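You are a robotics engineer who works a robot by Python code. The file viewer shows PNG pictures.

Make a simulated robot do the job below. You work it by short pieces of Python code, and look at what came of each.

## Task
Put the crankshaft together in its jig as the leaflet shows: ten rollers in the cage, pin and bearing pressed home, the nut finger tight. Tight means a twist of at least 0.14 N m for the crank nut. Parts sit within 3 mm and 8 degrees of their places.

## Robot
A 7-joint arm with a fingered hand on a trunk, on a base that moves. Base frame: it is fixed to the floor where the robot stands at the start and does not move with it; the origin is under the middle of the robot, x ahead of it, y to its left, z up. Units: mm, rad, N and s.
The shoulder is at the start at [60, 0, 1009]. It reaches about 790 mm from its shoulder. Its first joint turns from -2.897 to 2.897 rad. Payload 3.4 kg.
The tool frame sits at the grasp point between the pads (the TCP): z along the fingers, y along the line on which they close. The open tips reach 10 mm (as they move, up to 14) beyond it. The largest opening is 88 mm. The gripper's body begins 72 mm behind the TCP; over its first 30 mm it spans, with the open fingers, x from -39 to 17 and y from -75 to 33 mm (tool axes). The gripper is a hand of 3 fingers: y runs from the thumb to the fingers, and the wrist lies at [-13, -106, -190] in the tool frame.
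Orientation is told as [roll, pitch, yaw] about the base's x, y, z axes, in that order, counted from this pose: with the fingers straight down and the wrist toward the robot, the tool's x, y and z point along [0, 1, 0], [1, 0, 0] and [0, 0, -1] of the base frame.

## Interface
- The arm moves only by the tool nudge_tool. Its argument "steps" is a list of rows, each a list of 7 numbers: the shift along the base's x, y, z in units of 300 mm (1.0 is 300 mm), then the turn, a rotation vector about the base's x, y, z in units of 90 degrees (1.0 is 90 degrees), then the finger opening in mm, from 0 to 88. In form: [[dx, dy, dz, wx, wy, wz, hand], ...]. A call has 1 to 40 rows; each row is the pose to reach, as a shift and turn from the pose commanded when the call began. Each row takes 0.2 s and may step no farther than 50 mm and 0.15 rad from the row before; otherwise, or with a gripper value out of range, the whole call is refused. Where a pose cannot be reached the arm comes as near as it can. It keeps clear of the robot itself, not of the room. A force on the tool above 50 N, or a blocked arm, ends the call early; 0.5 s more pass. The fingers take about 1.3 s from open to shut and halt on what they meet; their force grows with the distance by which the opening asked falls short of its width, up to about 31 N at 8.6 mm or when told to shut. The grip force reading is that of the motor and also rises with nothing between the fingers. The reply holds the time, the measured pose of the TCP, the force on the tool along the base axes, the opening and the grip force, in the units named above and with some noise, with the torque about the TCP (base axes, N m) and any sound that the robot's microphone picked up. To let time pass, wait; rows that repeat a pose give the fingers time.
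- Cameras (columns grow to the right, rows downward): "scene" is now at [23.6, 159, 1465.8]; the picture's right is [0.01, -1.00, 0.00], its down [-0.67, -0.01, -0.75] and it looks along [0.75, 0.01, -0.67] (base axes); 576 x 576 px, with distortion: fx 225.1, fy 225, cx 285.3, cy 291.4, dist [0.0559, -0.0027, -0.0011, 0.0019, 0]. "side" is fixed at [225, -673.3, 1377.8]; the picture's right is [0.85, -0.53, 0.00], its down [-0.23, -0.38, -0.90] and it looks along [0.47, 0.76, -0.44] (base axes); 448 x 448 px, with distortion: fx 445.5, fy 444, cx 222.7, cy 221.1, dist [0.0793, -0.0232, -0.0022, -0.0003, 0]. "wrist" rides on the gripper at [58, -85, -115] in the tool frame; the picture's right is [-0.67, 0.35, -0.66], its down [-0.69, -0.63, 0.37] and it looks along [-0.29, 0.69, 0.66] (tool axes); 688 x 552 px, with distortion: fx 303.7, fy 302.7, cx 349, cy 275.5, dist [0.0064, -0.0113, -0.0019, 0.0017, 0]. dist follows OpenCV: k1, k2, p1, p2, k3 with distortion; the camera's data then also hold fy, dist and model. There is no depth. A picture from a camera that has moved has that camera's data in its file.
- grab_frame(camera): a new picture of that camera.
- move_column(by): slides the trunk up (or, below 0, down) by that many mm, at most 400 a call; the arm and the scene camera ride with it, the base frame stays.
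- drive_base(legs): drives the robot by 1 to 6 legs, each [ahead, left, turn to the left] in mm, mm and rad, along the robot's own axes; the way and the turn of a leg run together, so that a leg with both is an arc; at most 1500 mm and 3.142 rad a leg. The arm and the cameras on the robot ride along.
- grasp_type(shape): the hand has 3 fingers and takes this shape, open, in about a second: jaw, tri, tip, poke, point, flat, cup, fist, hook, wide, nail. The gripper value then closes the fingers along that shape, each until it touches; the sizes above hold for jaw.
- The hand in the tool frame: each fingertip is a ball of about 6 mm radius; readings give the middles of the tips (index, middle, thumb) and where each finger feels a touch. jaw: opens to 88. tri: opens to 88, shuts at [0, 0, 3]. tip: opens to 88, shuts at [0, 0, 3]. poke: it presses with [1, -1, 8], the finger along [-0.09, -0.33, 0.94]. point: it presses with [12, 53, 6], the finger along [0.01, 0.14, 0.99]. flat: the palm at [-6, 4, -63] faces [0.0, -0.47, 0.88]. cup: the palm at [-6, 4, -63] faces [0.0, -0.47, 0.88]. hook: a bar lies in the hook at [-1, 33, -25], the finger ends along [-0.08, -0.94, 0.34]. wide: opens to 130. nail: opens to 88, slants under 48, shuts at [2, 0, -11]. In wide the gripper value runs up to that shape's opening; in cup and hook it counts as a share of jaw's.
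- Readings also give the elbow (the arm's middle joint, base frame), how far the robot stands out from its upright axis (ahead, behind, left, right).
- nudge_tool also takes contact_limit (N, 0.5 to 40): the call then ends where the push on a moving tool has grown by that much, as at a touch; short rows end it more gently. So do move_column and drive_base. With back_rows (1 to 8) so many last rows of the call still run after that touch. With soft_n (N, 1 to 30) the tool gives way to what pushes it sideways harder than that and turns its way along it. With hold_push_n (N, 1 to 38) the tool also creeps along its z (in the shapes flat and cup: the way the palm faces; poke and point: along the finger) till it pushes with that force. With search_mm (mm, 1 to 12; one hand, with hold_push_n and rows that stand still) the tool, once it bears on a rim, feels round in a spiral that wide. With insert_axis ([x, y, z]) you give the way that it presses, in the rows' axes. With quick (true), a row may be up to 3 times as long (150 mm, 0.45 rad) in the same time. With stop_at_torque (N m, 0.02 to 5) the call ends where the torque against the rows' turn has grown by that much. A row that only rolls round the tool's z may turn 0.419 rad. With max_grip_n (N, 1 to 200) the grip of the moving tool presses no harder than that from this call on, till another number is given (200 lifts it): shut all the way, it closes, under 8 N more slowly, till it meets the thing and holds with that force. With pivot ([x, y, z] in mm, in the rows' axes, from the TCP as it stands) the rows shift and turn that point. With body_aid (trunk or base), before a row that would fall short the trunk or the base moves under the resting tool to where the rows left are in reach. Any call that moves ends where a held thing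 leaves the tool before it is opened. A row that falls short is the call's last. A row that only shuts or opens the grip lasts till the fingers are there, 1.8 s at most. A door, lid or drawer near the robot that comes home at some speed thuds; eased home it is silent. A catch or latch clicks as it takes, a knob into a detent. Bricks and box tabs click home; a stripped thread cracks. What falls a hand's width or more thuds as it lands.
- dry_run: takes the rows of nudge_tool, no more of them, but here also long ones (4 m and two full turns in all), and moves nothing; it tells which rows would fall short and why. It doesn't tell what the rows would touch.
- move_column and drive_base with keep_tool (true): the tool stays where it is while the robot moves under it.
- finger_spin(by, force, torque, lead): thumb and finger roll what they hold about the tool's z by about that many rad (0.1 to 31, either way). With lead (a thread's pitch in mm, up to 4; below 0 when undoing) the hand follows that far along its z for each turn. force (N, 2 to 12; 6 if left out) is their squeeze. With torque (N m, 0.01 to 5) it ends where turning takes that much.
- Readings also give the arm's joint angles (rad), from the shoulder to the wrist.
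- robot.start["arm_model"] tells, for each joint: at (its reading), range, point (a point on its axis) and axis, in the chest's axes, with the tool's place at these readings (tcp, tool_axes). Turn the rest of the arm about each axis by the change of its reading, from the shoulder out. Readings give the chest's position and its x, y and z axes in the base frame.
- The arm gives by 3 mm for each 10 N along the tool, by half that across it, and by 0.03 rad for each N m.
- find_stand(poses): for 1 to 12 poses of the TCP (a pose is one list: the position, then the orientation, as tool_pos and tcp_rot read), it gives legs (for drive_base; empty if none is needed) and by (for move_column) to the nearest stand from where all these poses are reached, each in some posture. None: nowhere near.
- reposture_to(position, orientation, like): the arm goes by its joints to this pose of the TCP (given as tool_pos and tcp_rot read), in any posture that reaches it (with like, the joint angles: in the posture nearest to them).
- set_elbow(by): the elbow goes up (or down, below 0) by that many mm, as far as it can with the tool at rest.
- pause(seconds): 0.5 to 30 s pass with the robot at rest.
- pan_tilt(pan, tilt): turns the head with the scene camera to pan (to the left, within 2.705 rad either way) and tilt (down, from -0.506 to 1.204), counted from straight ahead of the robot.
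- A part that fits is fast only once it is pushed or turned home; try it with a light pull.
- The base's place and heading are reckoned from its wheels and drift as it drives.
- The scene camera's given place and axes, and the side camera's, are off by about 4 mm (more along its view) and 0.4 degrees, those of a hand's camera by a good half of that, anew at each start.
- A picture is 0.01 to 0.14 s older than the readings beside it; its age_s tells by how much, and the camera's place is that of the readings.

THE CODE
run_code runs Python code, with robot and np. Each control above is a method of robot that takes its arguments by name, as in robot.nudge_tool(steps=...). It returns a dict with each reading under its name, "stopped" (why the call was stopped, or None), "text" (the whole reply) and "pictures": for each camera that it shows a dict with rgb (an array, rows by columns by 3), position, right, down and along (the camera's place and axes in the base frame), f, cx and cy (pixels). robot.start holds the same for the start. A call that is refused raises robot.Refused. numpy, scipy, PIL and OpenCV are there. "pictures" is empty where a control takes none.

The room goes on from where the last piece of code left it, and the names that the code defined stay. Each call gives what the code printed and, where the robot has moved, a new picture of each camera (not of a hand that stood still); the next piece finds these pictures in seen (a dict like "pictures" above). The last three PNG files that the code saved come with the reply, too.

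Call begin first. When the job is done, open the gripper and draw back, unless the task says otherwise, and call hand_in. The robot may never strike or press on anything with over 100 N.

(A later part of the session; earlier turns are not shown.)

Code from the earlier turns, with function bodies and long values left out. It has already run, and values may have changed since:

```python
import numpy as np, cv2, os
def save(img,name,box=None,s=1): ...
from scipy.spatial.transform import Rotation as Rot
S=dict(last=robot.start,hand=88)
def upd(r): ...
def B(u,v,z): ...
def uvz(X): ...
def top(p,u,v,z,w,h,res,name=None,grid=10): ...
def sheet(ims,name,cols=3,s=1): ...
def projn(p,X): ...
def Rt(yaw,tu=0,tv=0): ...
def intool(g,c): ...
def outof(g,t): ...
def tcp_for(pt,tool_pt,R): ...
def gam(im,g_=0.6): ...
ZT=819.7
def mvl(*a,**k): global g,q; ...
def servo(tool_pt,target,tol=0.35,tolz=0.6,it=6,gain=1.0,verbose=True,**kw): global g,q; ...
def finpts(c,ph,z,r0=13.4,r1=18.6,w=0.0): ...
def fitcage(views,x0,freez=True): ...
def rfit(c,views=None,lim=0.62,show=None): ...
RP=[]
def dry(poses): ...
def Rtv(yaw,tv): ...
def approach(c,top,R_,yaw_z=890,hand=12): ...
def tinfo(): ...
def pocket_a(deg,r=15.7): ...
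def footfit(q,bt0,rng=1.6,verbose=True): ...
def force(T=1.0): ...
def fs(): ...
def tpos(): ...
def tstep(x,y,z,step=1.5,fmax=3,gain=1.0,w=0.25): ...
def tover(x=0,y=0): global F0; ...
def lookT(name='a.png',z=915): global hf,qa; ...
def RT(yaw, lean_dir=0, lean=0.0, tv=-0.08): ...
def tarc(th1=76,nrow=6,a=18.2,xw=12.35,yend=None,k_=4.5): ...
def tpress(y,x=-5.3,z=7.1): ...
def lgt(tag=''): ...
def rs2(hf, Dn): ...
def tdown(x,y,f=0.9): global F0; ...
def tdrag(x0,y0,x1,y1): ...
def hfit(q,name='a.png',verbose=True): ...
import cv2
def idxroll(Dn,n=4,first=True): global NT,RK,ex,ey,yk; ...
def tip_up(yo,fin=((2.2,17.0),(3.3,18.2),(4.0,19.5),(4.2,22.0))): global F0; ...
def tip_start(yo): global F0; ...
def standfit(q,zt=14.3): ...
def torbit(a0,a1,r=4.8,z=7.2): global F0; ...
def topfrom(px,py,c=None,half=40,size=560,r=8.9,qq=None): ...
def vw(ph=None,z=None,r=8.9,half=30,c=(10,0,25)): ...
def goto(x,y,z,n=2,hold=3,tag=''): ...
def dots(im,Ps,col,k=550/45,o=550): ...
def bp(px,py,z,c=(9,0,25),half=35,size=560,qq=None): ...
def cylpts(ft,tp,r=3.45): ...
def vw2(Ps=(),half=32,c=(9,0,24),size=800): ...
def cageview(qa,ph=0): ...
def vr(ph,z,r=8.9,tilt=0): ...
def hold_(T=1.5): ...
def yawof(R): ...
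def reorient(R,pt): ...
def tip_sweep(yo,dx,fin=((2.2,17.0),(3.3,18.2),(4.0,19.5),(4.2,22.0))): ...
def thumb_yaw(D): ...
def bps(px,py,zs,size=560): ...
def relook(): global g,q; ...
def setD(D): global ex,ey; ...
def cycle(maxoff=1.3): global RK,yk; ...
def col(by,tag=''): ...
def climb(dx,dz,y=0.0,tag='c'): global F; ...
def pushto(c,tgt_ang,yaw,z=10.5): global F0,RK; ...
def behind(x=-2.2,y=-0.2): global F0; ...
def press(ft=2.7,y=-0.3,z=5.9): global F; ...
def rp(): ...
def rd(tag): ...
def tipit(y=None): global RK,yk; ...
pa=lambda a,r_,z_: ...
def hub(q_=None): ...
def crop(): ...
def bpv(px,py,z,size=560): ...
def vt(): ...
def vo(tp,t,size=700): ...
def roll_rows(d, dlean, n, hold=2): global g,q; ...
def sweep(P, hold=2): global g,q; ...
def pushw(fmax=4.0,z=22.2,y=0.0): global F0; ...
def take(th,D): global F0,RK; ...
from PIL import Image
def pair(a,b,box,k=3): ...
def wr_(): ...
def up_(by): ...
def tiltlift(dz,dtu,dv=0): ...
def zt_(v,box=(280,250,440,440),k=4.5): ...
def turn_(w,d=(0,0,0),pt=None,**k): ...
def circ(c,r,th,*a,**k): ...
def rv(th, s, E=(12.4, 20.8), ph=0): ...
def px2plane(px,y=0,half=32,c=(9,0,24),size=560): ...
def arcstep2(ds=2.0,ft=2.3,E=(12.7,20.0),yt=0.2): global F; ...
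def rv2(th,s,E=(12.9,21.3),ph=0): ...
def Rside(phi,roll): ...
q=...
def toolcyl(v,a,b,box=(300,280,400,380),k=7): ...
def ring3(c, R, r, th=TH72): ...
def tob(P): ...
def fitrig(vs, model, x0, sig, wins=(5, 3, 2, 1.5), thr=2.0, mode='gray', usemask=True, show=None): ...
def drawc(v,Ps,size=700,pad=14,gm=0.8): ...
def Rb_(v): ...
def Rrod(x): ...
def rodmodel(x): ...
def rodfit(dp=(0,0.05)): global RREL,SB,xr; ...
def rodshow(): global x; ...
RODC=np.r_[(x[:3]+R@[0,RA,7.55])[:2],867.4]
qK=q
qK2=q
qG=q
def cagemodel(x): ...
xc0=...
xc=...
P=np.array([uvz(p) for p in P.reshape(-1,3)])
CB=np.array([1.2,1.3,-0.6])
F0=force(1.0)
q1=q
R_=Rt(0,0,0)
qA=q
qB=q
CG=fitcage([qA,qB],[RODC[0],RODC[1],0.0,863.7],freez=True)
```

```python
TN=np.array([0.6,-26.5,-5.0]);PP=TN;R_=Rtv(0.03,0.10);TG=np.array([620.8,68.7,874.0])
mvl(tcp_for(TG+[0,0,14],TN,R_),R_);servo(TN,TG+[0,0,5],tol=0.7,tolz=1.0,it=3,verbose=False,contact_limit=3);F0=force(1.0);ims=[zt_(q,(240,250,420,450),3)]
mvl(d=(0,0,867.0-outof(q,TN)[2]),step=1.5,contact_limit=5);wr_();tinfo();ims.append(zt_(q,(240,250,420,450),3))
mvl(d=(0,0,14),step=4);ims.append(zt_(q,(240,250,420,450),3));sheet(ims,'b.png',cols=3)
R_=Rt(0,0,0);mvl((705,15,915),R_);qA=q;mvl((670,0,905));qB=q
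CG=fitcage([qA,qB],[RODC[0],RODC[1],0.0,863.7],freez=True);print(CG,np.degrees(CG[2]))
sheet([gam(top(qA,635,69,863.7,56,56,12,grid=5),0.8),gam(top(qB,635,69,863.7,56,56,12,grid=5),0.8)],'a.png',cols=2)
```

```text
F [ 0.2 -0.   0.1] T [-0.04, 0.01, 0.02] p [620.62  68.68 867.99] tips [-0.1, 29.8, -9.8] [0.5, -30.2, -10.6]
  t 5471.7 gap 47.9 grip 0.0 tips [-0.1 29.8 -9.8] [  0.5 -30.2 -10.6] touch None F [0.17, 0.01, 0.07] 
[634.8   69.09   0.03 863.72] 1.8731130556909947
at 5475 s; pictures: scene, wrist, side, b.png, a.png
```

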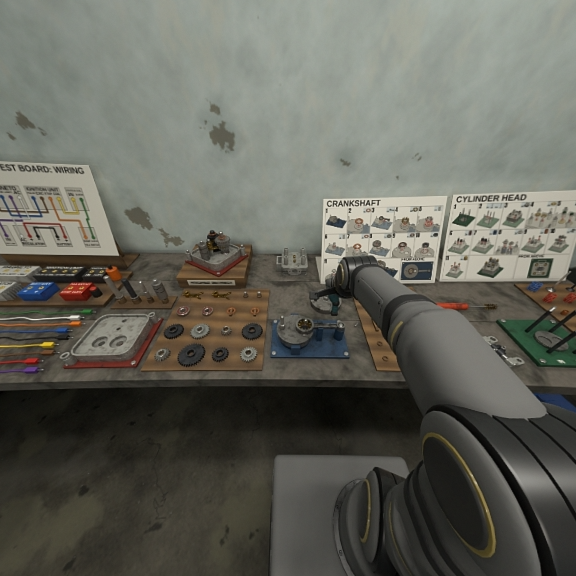

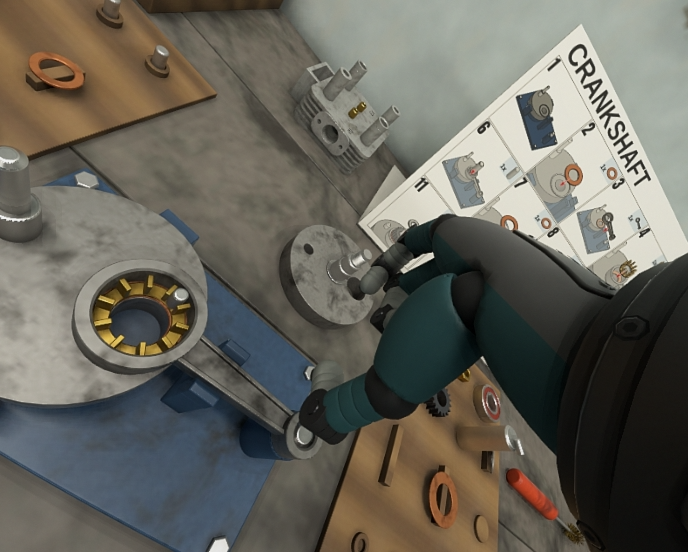

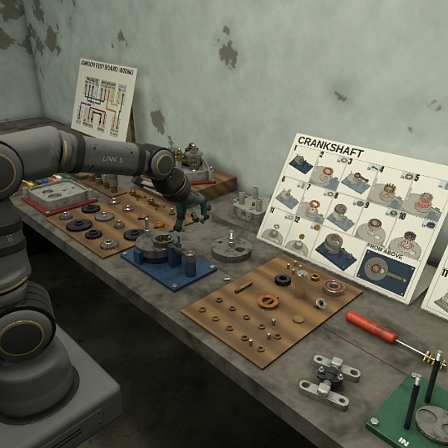

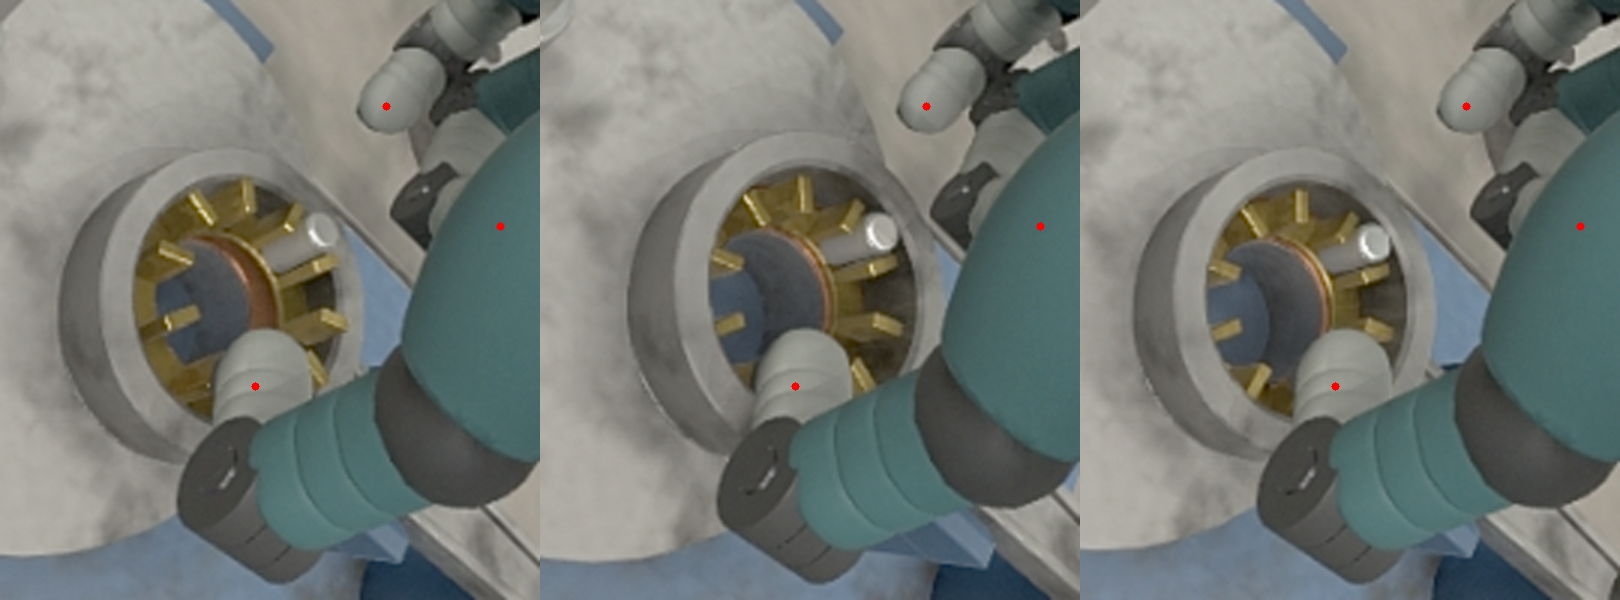

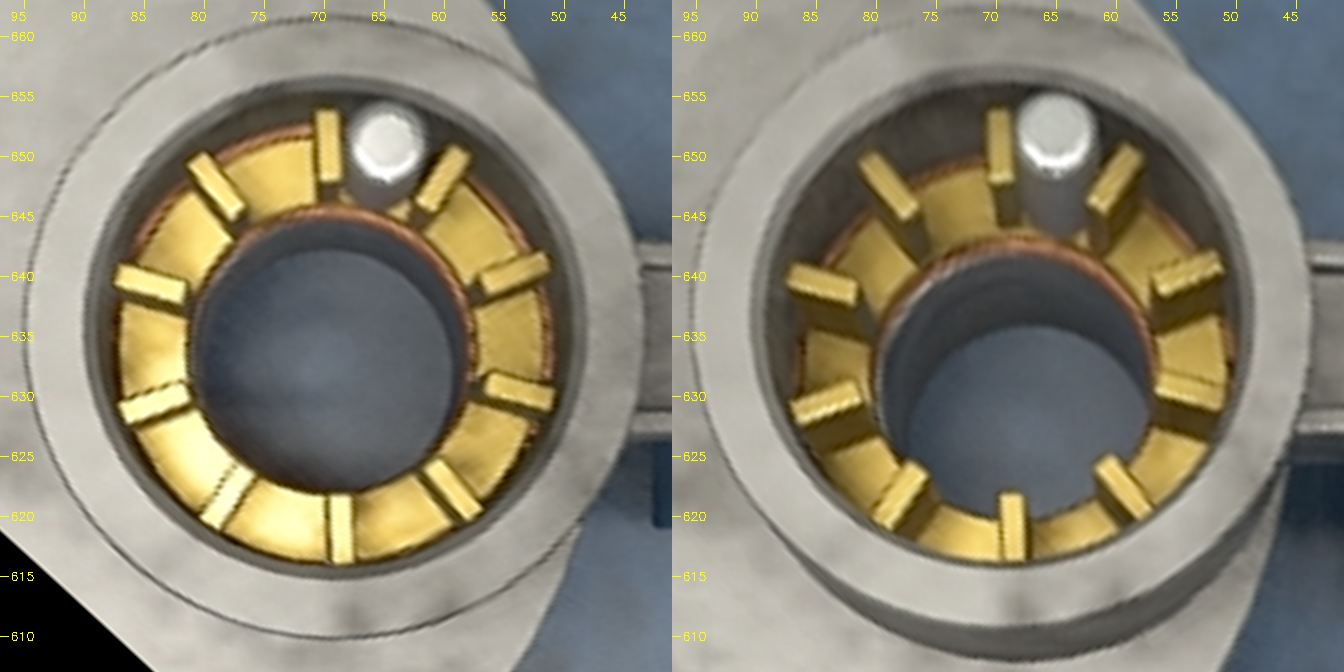

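```python
import time, inspect
mvl((760,-120,925),Rt(0,0,0),hand=12,max_grip_n=20)
mvl((880,-225,915))
print(S['last']['joints'] if 'joints' in S['last'] else S['last'].keys(), q['sig'])
Q1=q
for i in (3,4,5,6):
    c,vs=rfit(RP[i],[q],lim=1.0);print(i,c,RP[i])
im=top(q,820,-200,ZT,140,140,5,'a.png')
```

```text
at [ 862.94 -210.74  914.13] cmd [ 863.46 -210.66  914.44] t 5479.3 gap 12.0 grip 0.0 tips [[2.3, 12.2, -11.0], [-6.4, -2.8, -39.0], [2.9, -13.8, -11.0]] touch None F [1.0, 0.8, 0.1] T [-0.01, -0.01, -0.01] stop None
dict_keys(['stopped', 'text', 'clock', 'tool_pos', 'tcp_rot', 'ft_force', 'ft_torque', 'finger_gap', 'grip_force', 'shape', 'fingertips', 'joint angles', 'elbow', 'out of reach, approached as far as the arm can', "joints allow a turn about the tool's z of", 'trunk travel left (down, up)', 'robot x, y, heading', 'stands out', 'chest position', 'chest axes', 'head pan, tilt', 'stops so far', 'pictures']) 0.080698662943745
3 [ 820.34 -169.76  819.7 ] [ 820.18 -169.75  819.7 ]
4 [ 842.63 -173.53  819.7 ] [ 842.62 -173.51  819.7 ]
5 [ 810.13 -192.96  819.7 ] [ 809.99 -192.86  819.7 ]
6 [ 834.74 -194.25  819.7 ] [ 834.64 -194.23  819.7 ]
at 5479 s; pictures: scene, wrist, side, a.png
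```

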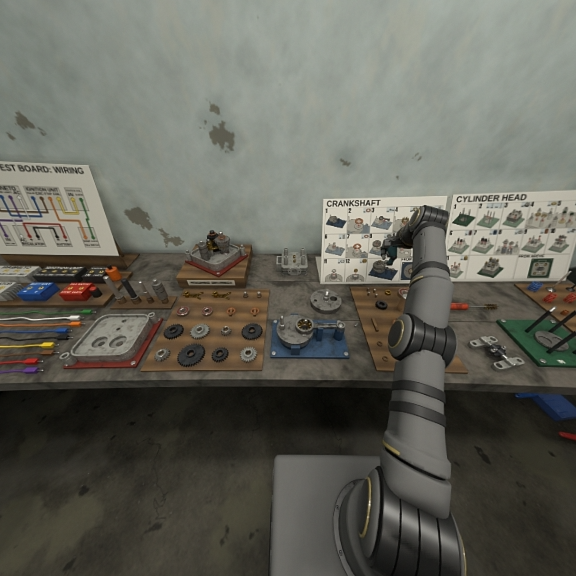

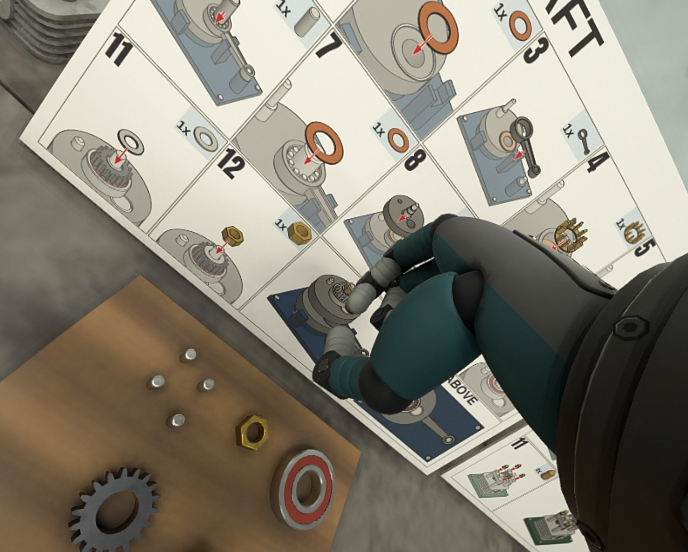

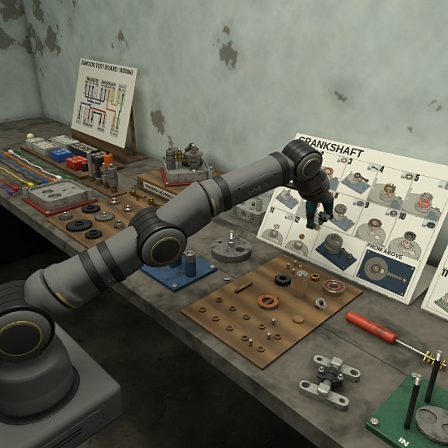

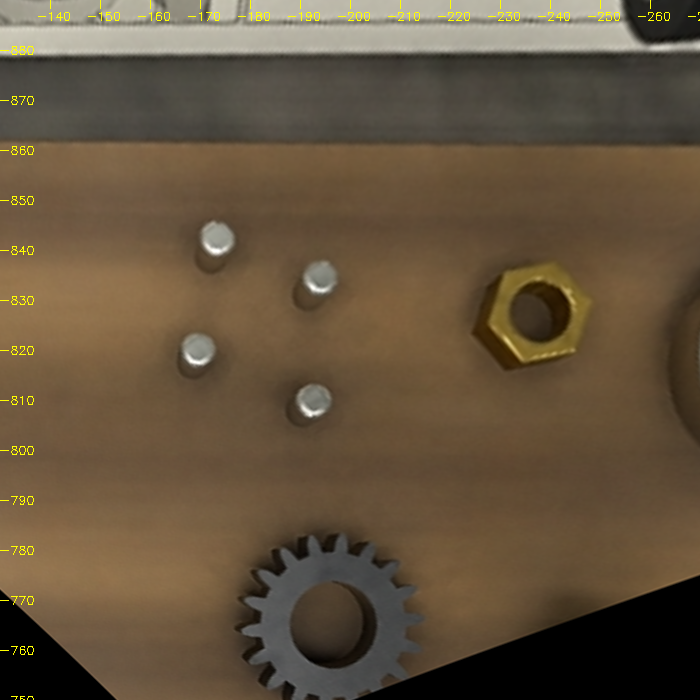

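```python
mvl((800,-170,900),Rt(0.5,0,-0.02))
print(S['last']['trunk travel left (down, up)'],S['last']['joint angles'],S['last']['chest position'])
TOPT=np.array([1.5,-0.6,-8.2])
for i,y in ((3,0.5),(4,0),(5,0.6),(6,0.0)):
    R_=Rt(y,0,-0.02);p_=tcp_for(RP[i],TOPT,R_);print(i,end=' ');dry([(p_+[0,0,60],R_),(p_,R_)])
dry([((650,69,900),Rt(0,0,0)),((650,69,862),Rt(0,0,0))])
```

```text
[-370.0, 220.0] [0.677, 0.656, 0.466, 1.066, 0.241, 1.018, -0.942] [198.3, 5.2, 898.7]
3 every row is in reach
fingertips at the last pose, as now bent (base frame): [[847.0, 25.0, 823.0], [841.0, 8.0, 851.0], [828.0, 9.0, 823.0]]
4 every row is in reach
fingertips at the last pose, as now bent (base frame): [[872.0, 21.0, 823.0], [859.0, 9.0, 851.0], [848.0, 16.0, 823.0]]
5 every row is in reach
fingertips at the last pose, as now bent (base frame): [[841.0, 1.0, 823.0], [837.0, -16.0, 851.0], [824.0, -17.0, 823.0]]
6 every row is in reach
fingertips at the last pose, as now bent (base frame): [[869.0, -1.0, 823.0], [856.0, -13.0, 851.0], [845.0, -6.0, 823.0]]
every row is in reach
fingertips at the last pose, as now bent (base frame): [[630.0, 216.0, 874.0], [617.0, 204.0, 902.0], [606.0, 210.0, 874.0]]
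at 5481 s; pictures: scene, wrist, side
```

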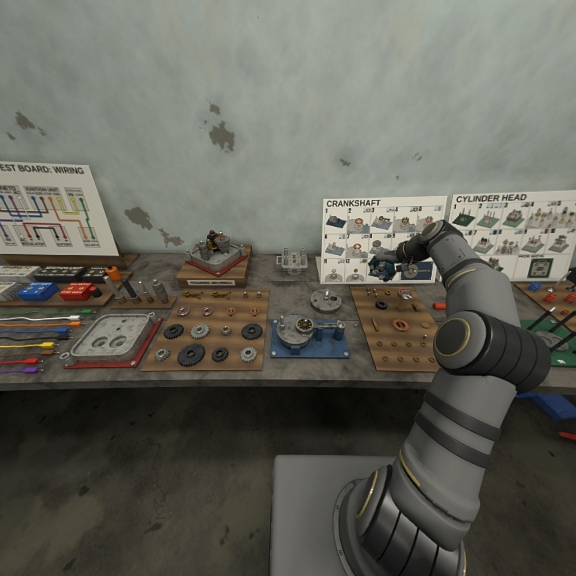

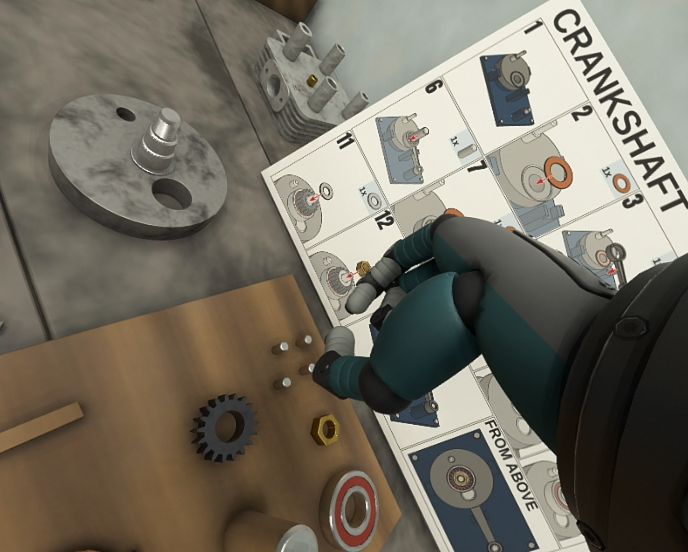

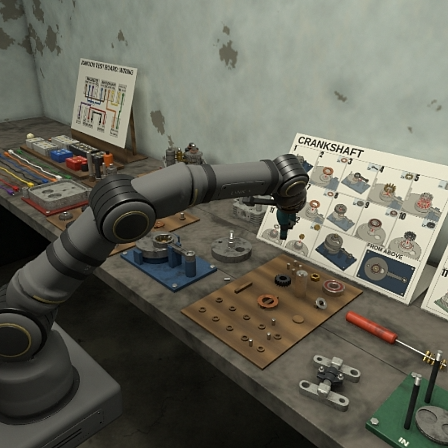

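```python
RP[3]=np.array([820.26,-169.76,ZT]);RP[4]=np.array([842.62,-173.52,ZT]);RP[5]=np.array([810.06,-192.91,ZT]);RP[6]=np.array([834.69,-194.24,ZT])
t=approach(RP[3],TOPT,Rt(0.5,0,-0.02));a=q
mvl(hand=0,max_grip_n=2.5,hold=6);tinfo();b=q
mvl(d=(0,0,15),step=4);tinfo();c_=q
bt=footfit(q,np.array([0.8,-2.1,6.3]))
sheet([zt_(a,(300,270,420,390),5),zt_(b,(300,270,420,390),5),cv2.resize(toolcyl(q,bt,bt-[0,0,13.8],(300,270,420,390),5),(600,600))],'a.png',3)
```

```text
pick err [ 0.22  0.3  -0.17] top in tool [ 1.66 -0.26 -8.02] sig 0.10
  t 5488.8 gap 2.8 grip 2.8 tips [  2.6   6.9 -10.3] [  2.3  -7.5 -11.3] touch [[1.9, 3.3, -5.6], None, [1.6, -4.0, -5.8]] F [-0.29, -0.21, 0.79] 
  t 5490.1 gap 2.6 grip 2.5 tips [  2.6   7.  -10. ] [  2.3  -7.5 -11.3] touch [[2.0, 2.7, -6.1], None, [1.9, -4.5, -5.9]] F [-0.4, 0.45, 0.07] 
  foot [ 0.53 -2.57  6.3 ] score 9.0 med 7.9
at 5490 s; pictures: scene, wrist, side, a.png
```

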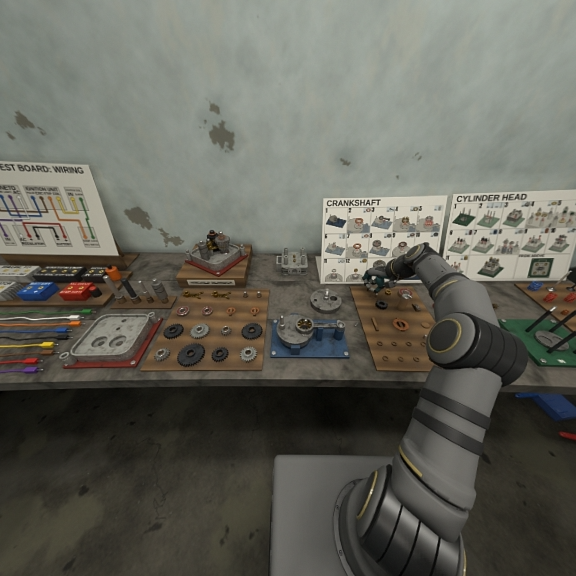

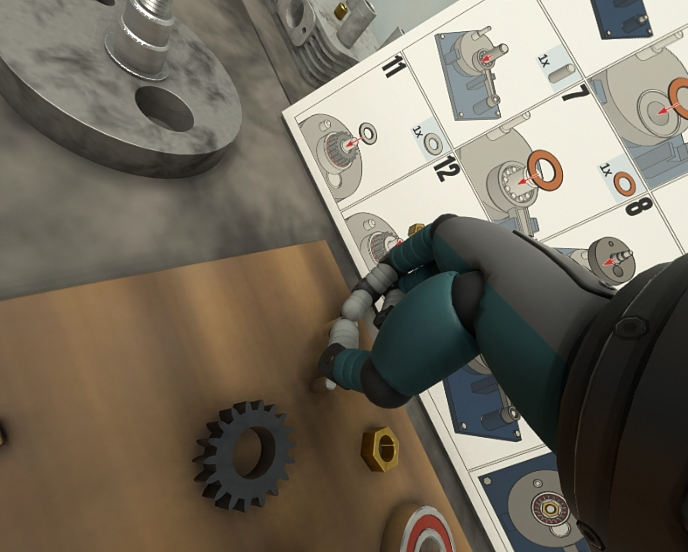

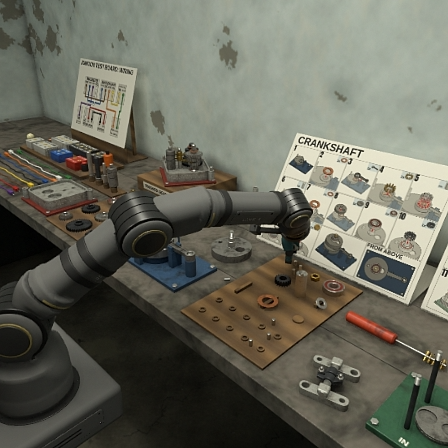

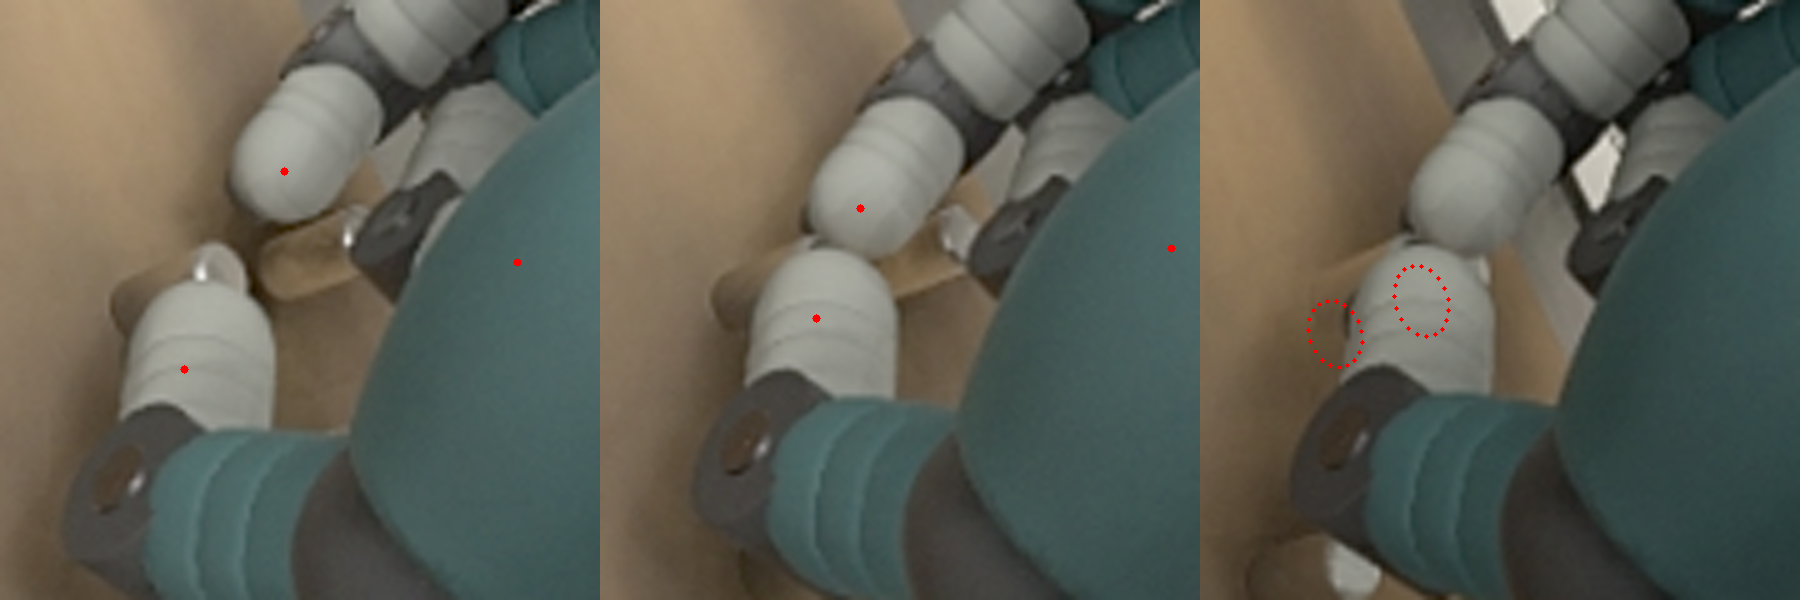

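```python
mvl(d=(0,0,65),step=12);tinfo()
mvl((720,40,895),Rt(0,0,0),step=25);tinfo();a=q
mvl((660,50,885),step=15);tinfo();b=q
bt=footfit(q,np.array([0.8,-2.1,6.3]),rng=3)
sheet([zt_(a,(300,270,420,390),5),zt_(b,(300,270,420,390),5),cv2.resize(toolcyl(q,bt,bt-[0,0,13.8],(300,270,420,390),5),(600,600))],'a.png',3)
```

```text
t 5491.8 gap 2.7 grip 2.0 tips [  2.6   7.  -10. ] [  2.3  -7.5 -11.3] touch [[2.1, 3.3, -5.1], None, [1.8, -4.1, -5.6]] F [0.1, -0.04, 0.42] 
  t 5494.8 gap 2.2 grip 2.6 tips [  2.6   7.  -10. ] [  1.2  -7.8 -10.8] touch [[1.6, 2.8, -6.4], None, [0.8, -3.8, -5.2]] F [-0.1, 0.17, -0.45] 
  t 5496.2 gap 2.2 grip 2.4 tips [  2.6   7.  -10. ] [  1.2  -7.8 -10.8] touch [[2.3, 2.9, -5.7], None, [1.4, -3.3, -4.9]] F [0.31, -0.21, 0.09] 
  foot [-0.2  -2.17  6.3 ] score 14.7 med 9.0
at 5496 s; pictures: scene, wrist, side, a.png
```

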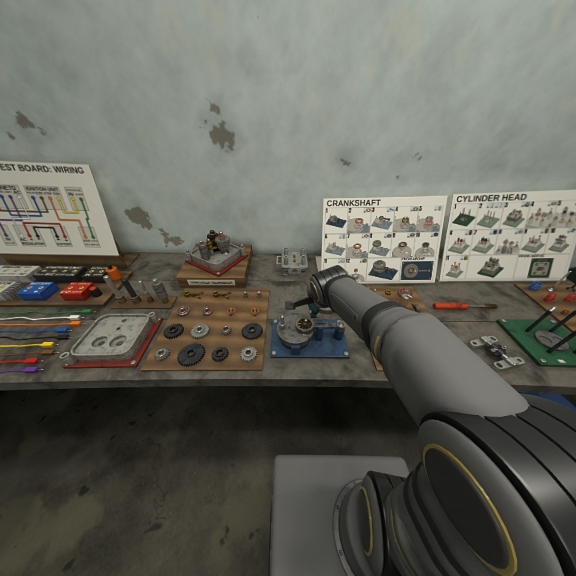

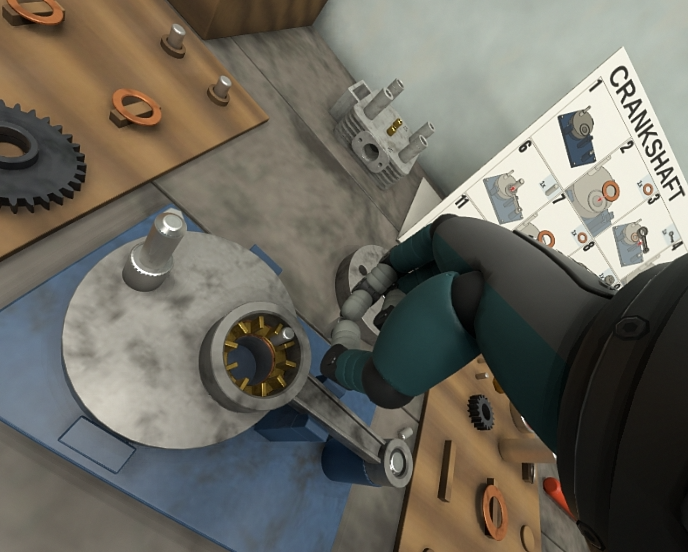

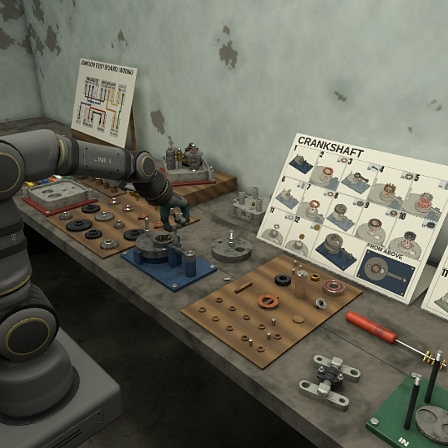

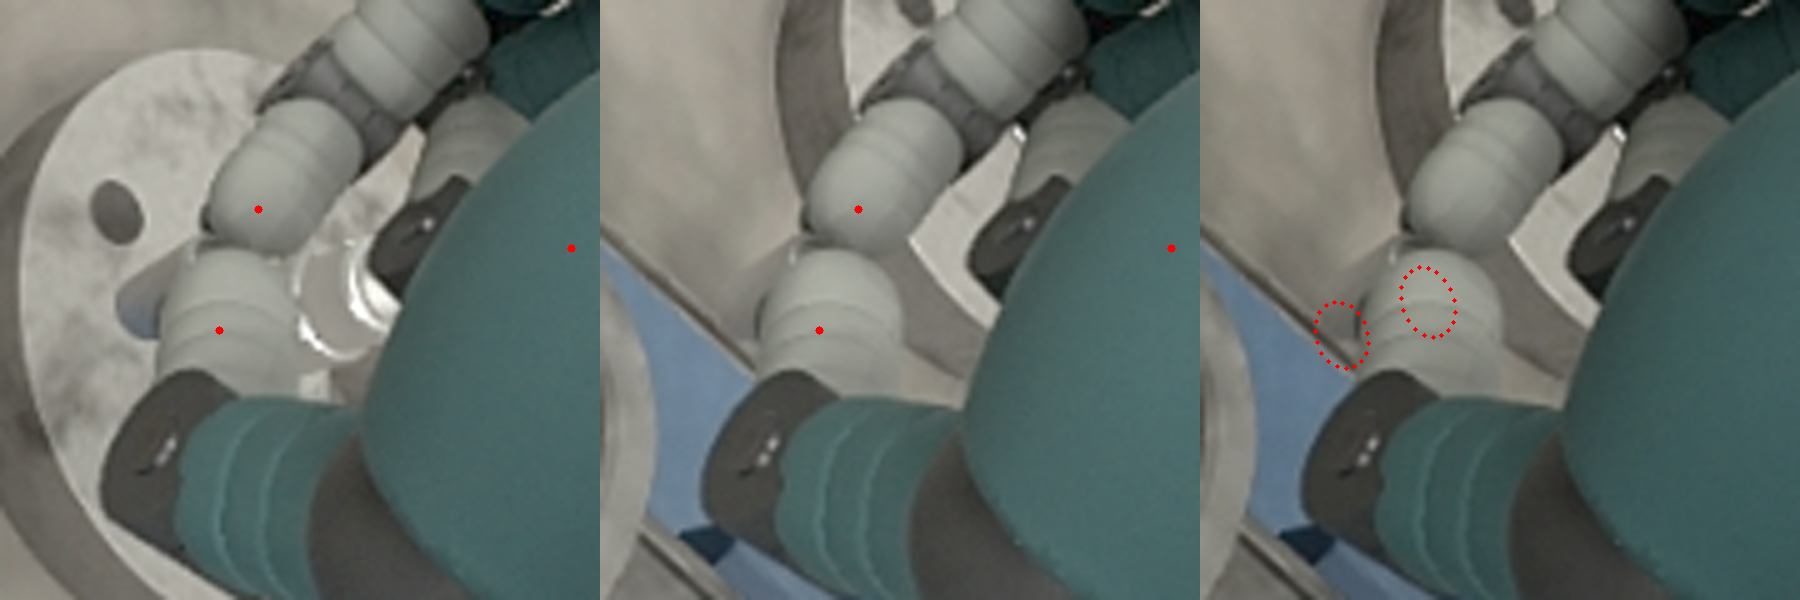

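```python
ims=[]
for bt0 in ([1.5,0,6.3],[1.0,1.0,6.3]):
    bt=footfit(a,np.array(bt0),rng=2.0)
    ims.append(toolcyl(a,bt,[1.6,-0.4,-7.5],(310,300,370,360),12))
ims.append(toolcyl(b,bt,[1.6,-0.4,-7.5],(310,300,370,360),12))
sheet(ims,'a.png',3)
```

```text
foot [ 1.7  -0.27  6.3 ] score 21.6 med 10.5
  foot [ 1.67 -0.27  6.3 ] score 21.6 med 10.0
at 5496 s; pictures: none, as the robot has not moved
```

View a.png

```text
The path a.png is not an absolute path, it should start with `/`. Maybe you meant /a.png?
```

```python
import os
print(os.getcwd(),os.path.getsize('a.png'),Image.open('a.png').size)
sheet(ims,'b.png',3,s=0.8)
```

```text
/workdir/runs/start0 508553 (2160, 720)
at 5496 s; pictures: b.png
```

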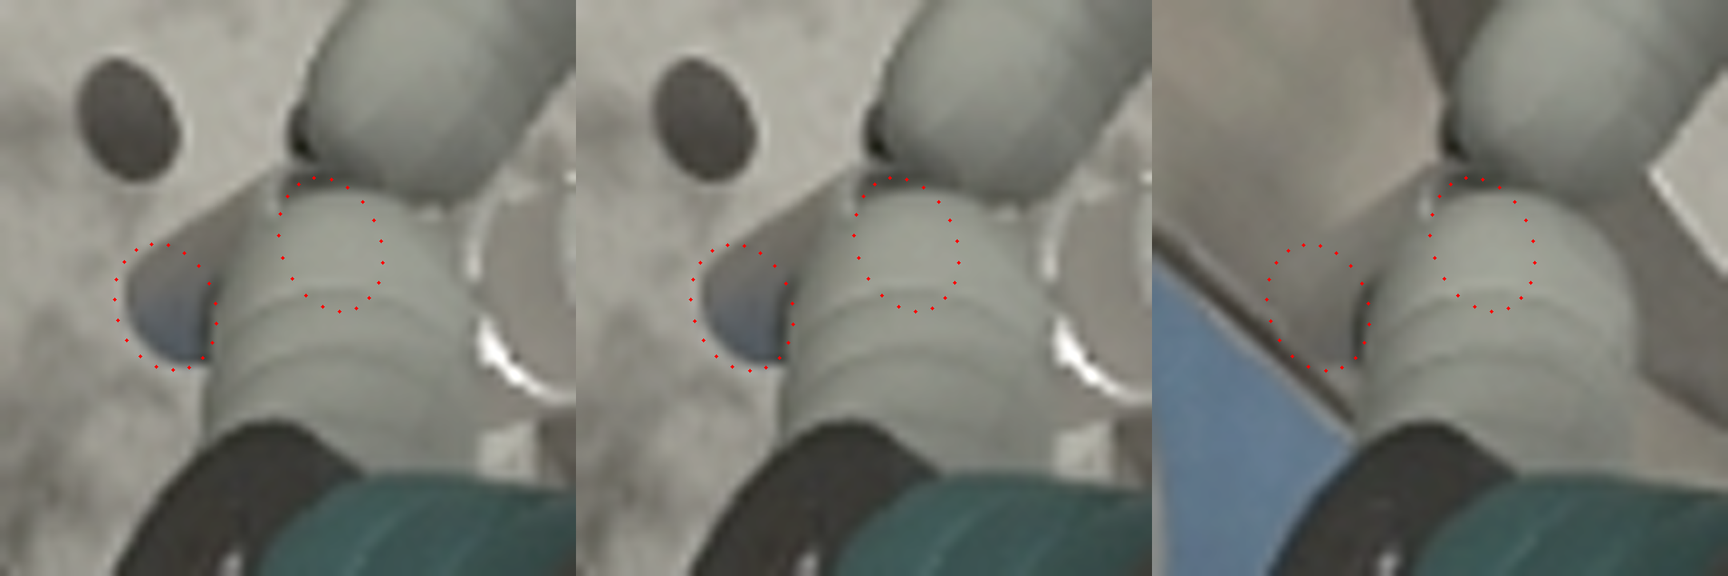

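```python
BT=np.array([1.7,-0.27,6.3])
def over(deg,r=15.4,z=869.5):
    P=pocket_a(deg,r)
    p_=tcp_for((P[0],P[1],z+8),BT,S['cR']);z0=uvz(S['cp'])[2]
    mvl((p_[0],p_[1],max(p_[2],z0)),step=20)
    e=np.r_[P,z+3]-outof(q,BT);mvl(d=e,step=5)
    e=servo(BT,np.r_[P,z],tol=0.3,tolz=0.6,it=8,gain=0.85,verbose=False);print('over',e.round(2),'sig %.2f'%q['sig']);return P
def jv(v,P=None,k=7,n=50):
    a=projn(v,B(*outof(v,BT)));x0,y0=int(a[0])-n,int(a[1])-n
    im=cv2.resize(gam(v['rgb'][y0:y0+2*n,x0:x0+2*n],0.7),None,fx=k,fy=k,interpolation=cv2.INTER_CUBIC)
    def dr(c,r,col_):
        for t in np.linspace(0,2*np.pi,24):
            p=projn(v,B(c[0]+r*np.cos(t),c[1]+r*np.sin(t),c[2]));cv2.circle(im,(int((p[0]-x0+.5)*k),int((p[1]-y0+.5)*k)),1,col_,-1)
    dr(outof(v,BT),3.45,(255,0,0))
    if P is not None: dr(np.r_[P,863.7],3.45,(0,255,0))
    return im
P=over(20);a=q;tinfo()
e=servo(BT,np.r_[P,865.2],tol=0.25,tolz=0.5,it=8,gain=0.85,verbose=False,step=2);print(e);tinfo()
bt=footfit(q,BT,rng=1.0)
sheet([jv(a,P),jv(q,P)],'c.png',2)
```

```text
over [ 0.17 -0.02 -0.02] sig 0.04
  t 5504.6 gap 2.2 grip 2.4 tips [  2.6   7.  -10. ] [  2.   -8.  -11.2] touch [[1.4, 2.5, -4.1], None, [2.1, -4.4, -4.9]] F [-0.13, -0.2, 0.14] 
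[ 0.14 -0.12 -0.41]
  t 5505.7 gap 2.0 grip 2.6 tips [  2.6   7.  -10. ] [  2.   -8.  -11.2] touch [[2.7, 3.0, -5.8], None, [0.8, -5.2, -5.3]] F [0.11, -0.05, 0.18] 
  foot [ 2.1  -0.67  6.3 ] score 23.1 med 15.5
at 5506 s; pictures: scene, wrist, side, c.png
```

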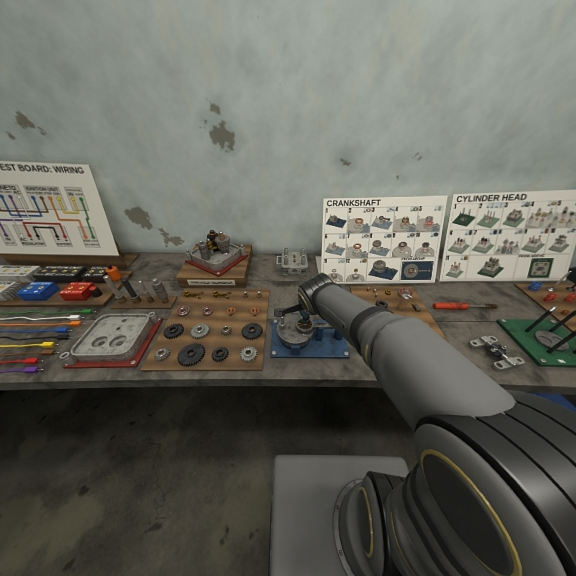

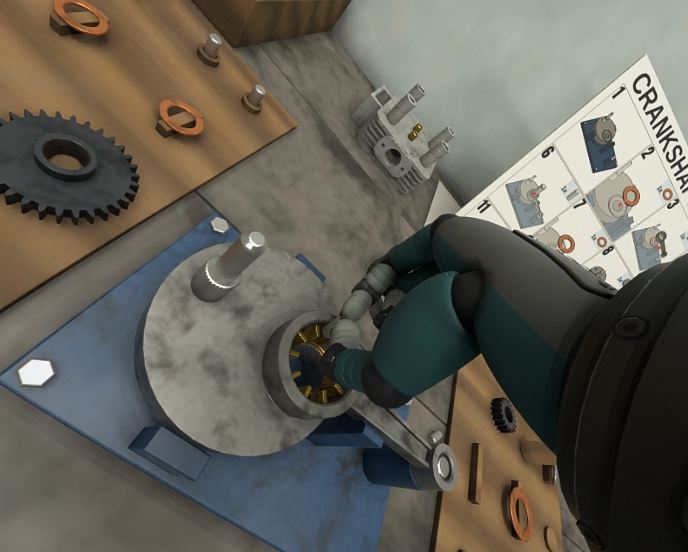

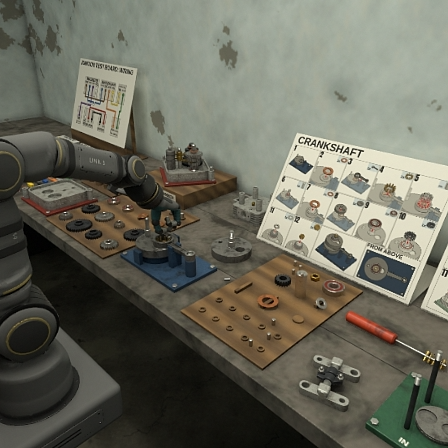

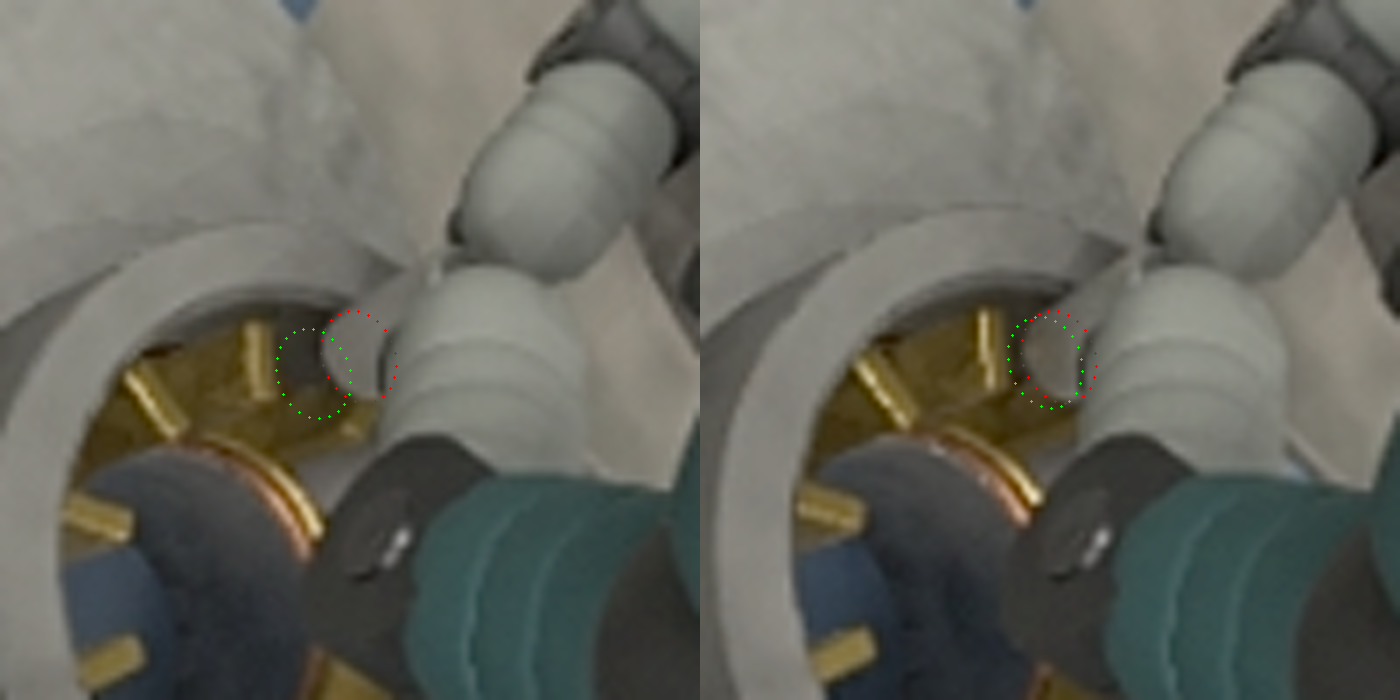

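```python
BT=np.array([1.9,-0.5,6.3]);F0=force(0.8)
def sink(P,zs=(862.3,859.5,857.0)):
    ims=[]
    for z in zs:
        c=outof(q,BT);e=P-c[:2]
        if np.hypot(*e)>0.45: mvl(d=np.r_[e*0.9,0],w=0.1);c=outof(q,BT)
        r=upd(robot.move_column(by=float(z-c[2])));S['cp']=S['cp']+[0,0,z-c[2]];F=force(0.5)-F0;relook()
        L=S['last'];print('foot',outof(q,BT).round(2),'e',(P-outof(q,BT)[:2]).round(2),'F',F.round(1),'gap',L['finger_gap'],'grip',L['grip_force'],L['fingertips'][0],L['fingertips'][2]);ims.append(jv(q,P,k=6))
        if np.linalg.norm(F)>1.2: print('force!');break
    return ims
ims=sink(P);sheet(ims,'d.png',3)
```

```text
foot [650.59  74.01 862.09] e [-0.71  0.53] F [-0.1  0.3 -0.4] gap 0.0 grip 3.0 [2.3, 4.0, -9.8] [2.2, -5.1, -12.4]
foot [649.75  74.11 859.3 ] e [0.13 0.43] F [-0.  -0.   0.3] gap 0.0 grip 2.5 [3.2, 3.0, -10.5] [2.4, -5.0, -12.1]
foot [649.78  74.4  857.22] e [0.1  0.14] F [-0.1  0.2  0.3] gap 0.0 grip 2.3 [3.2, 3.0, -10.5] [2.4, -5.0, -12.1]
at 5512 s; pictures: scene, wrist, side, d.png
```

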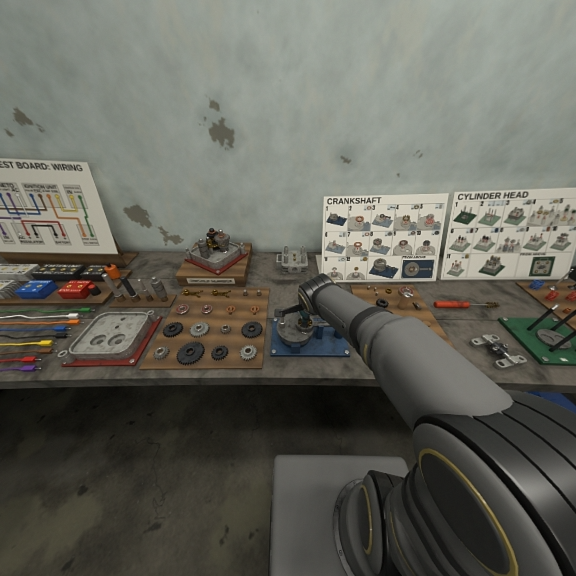

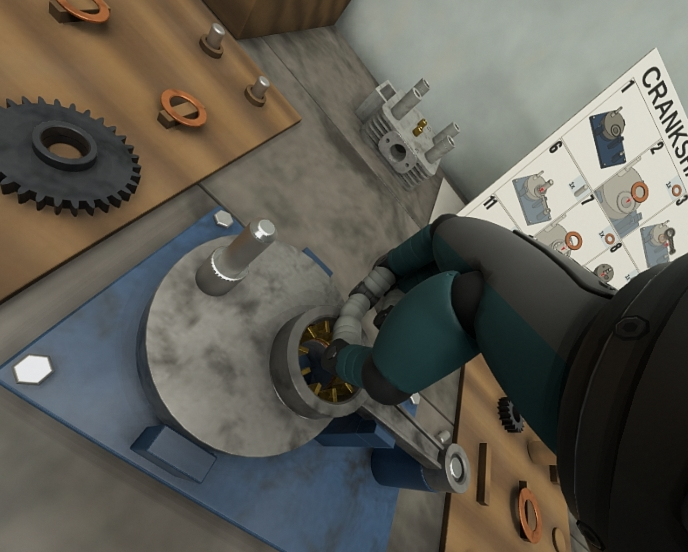

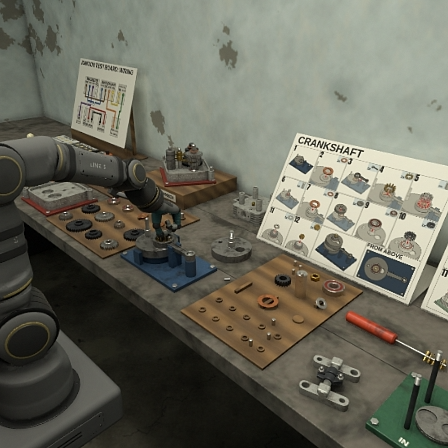

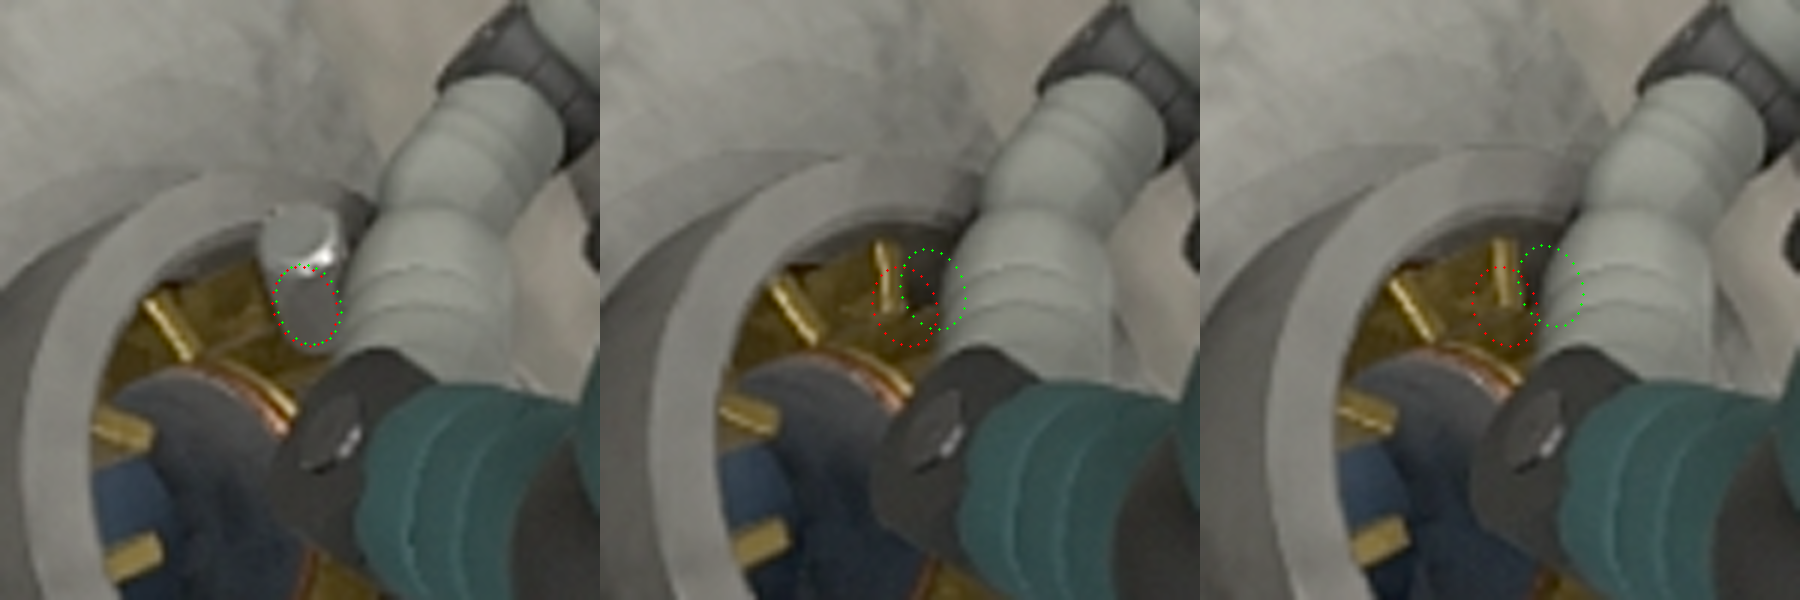

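```python
r=upd(robot.move_column(by=8.0));S['cp']=S['cp']+[0,0,8];relook();a=q
mvl(d=(0,0,25),step=5)
mvl((705,15,915),hand=12,step=20)
im=top(q,635,69,863,90,90,8,'e.png')
sheet([jv(a,P)],'f.png',1)
```

```text
at 5516 s; pictures: scene, wrist, side, e.png, f.png
```

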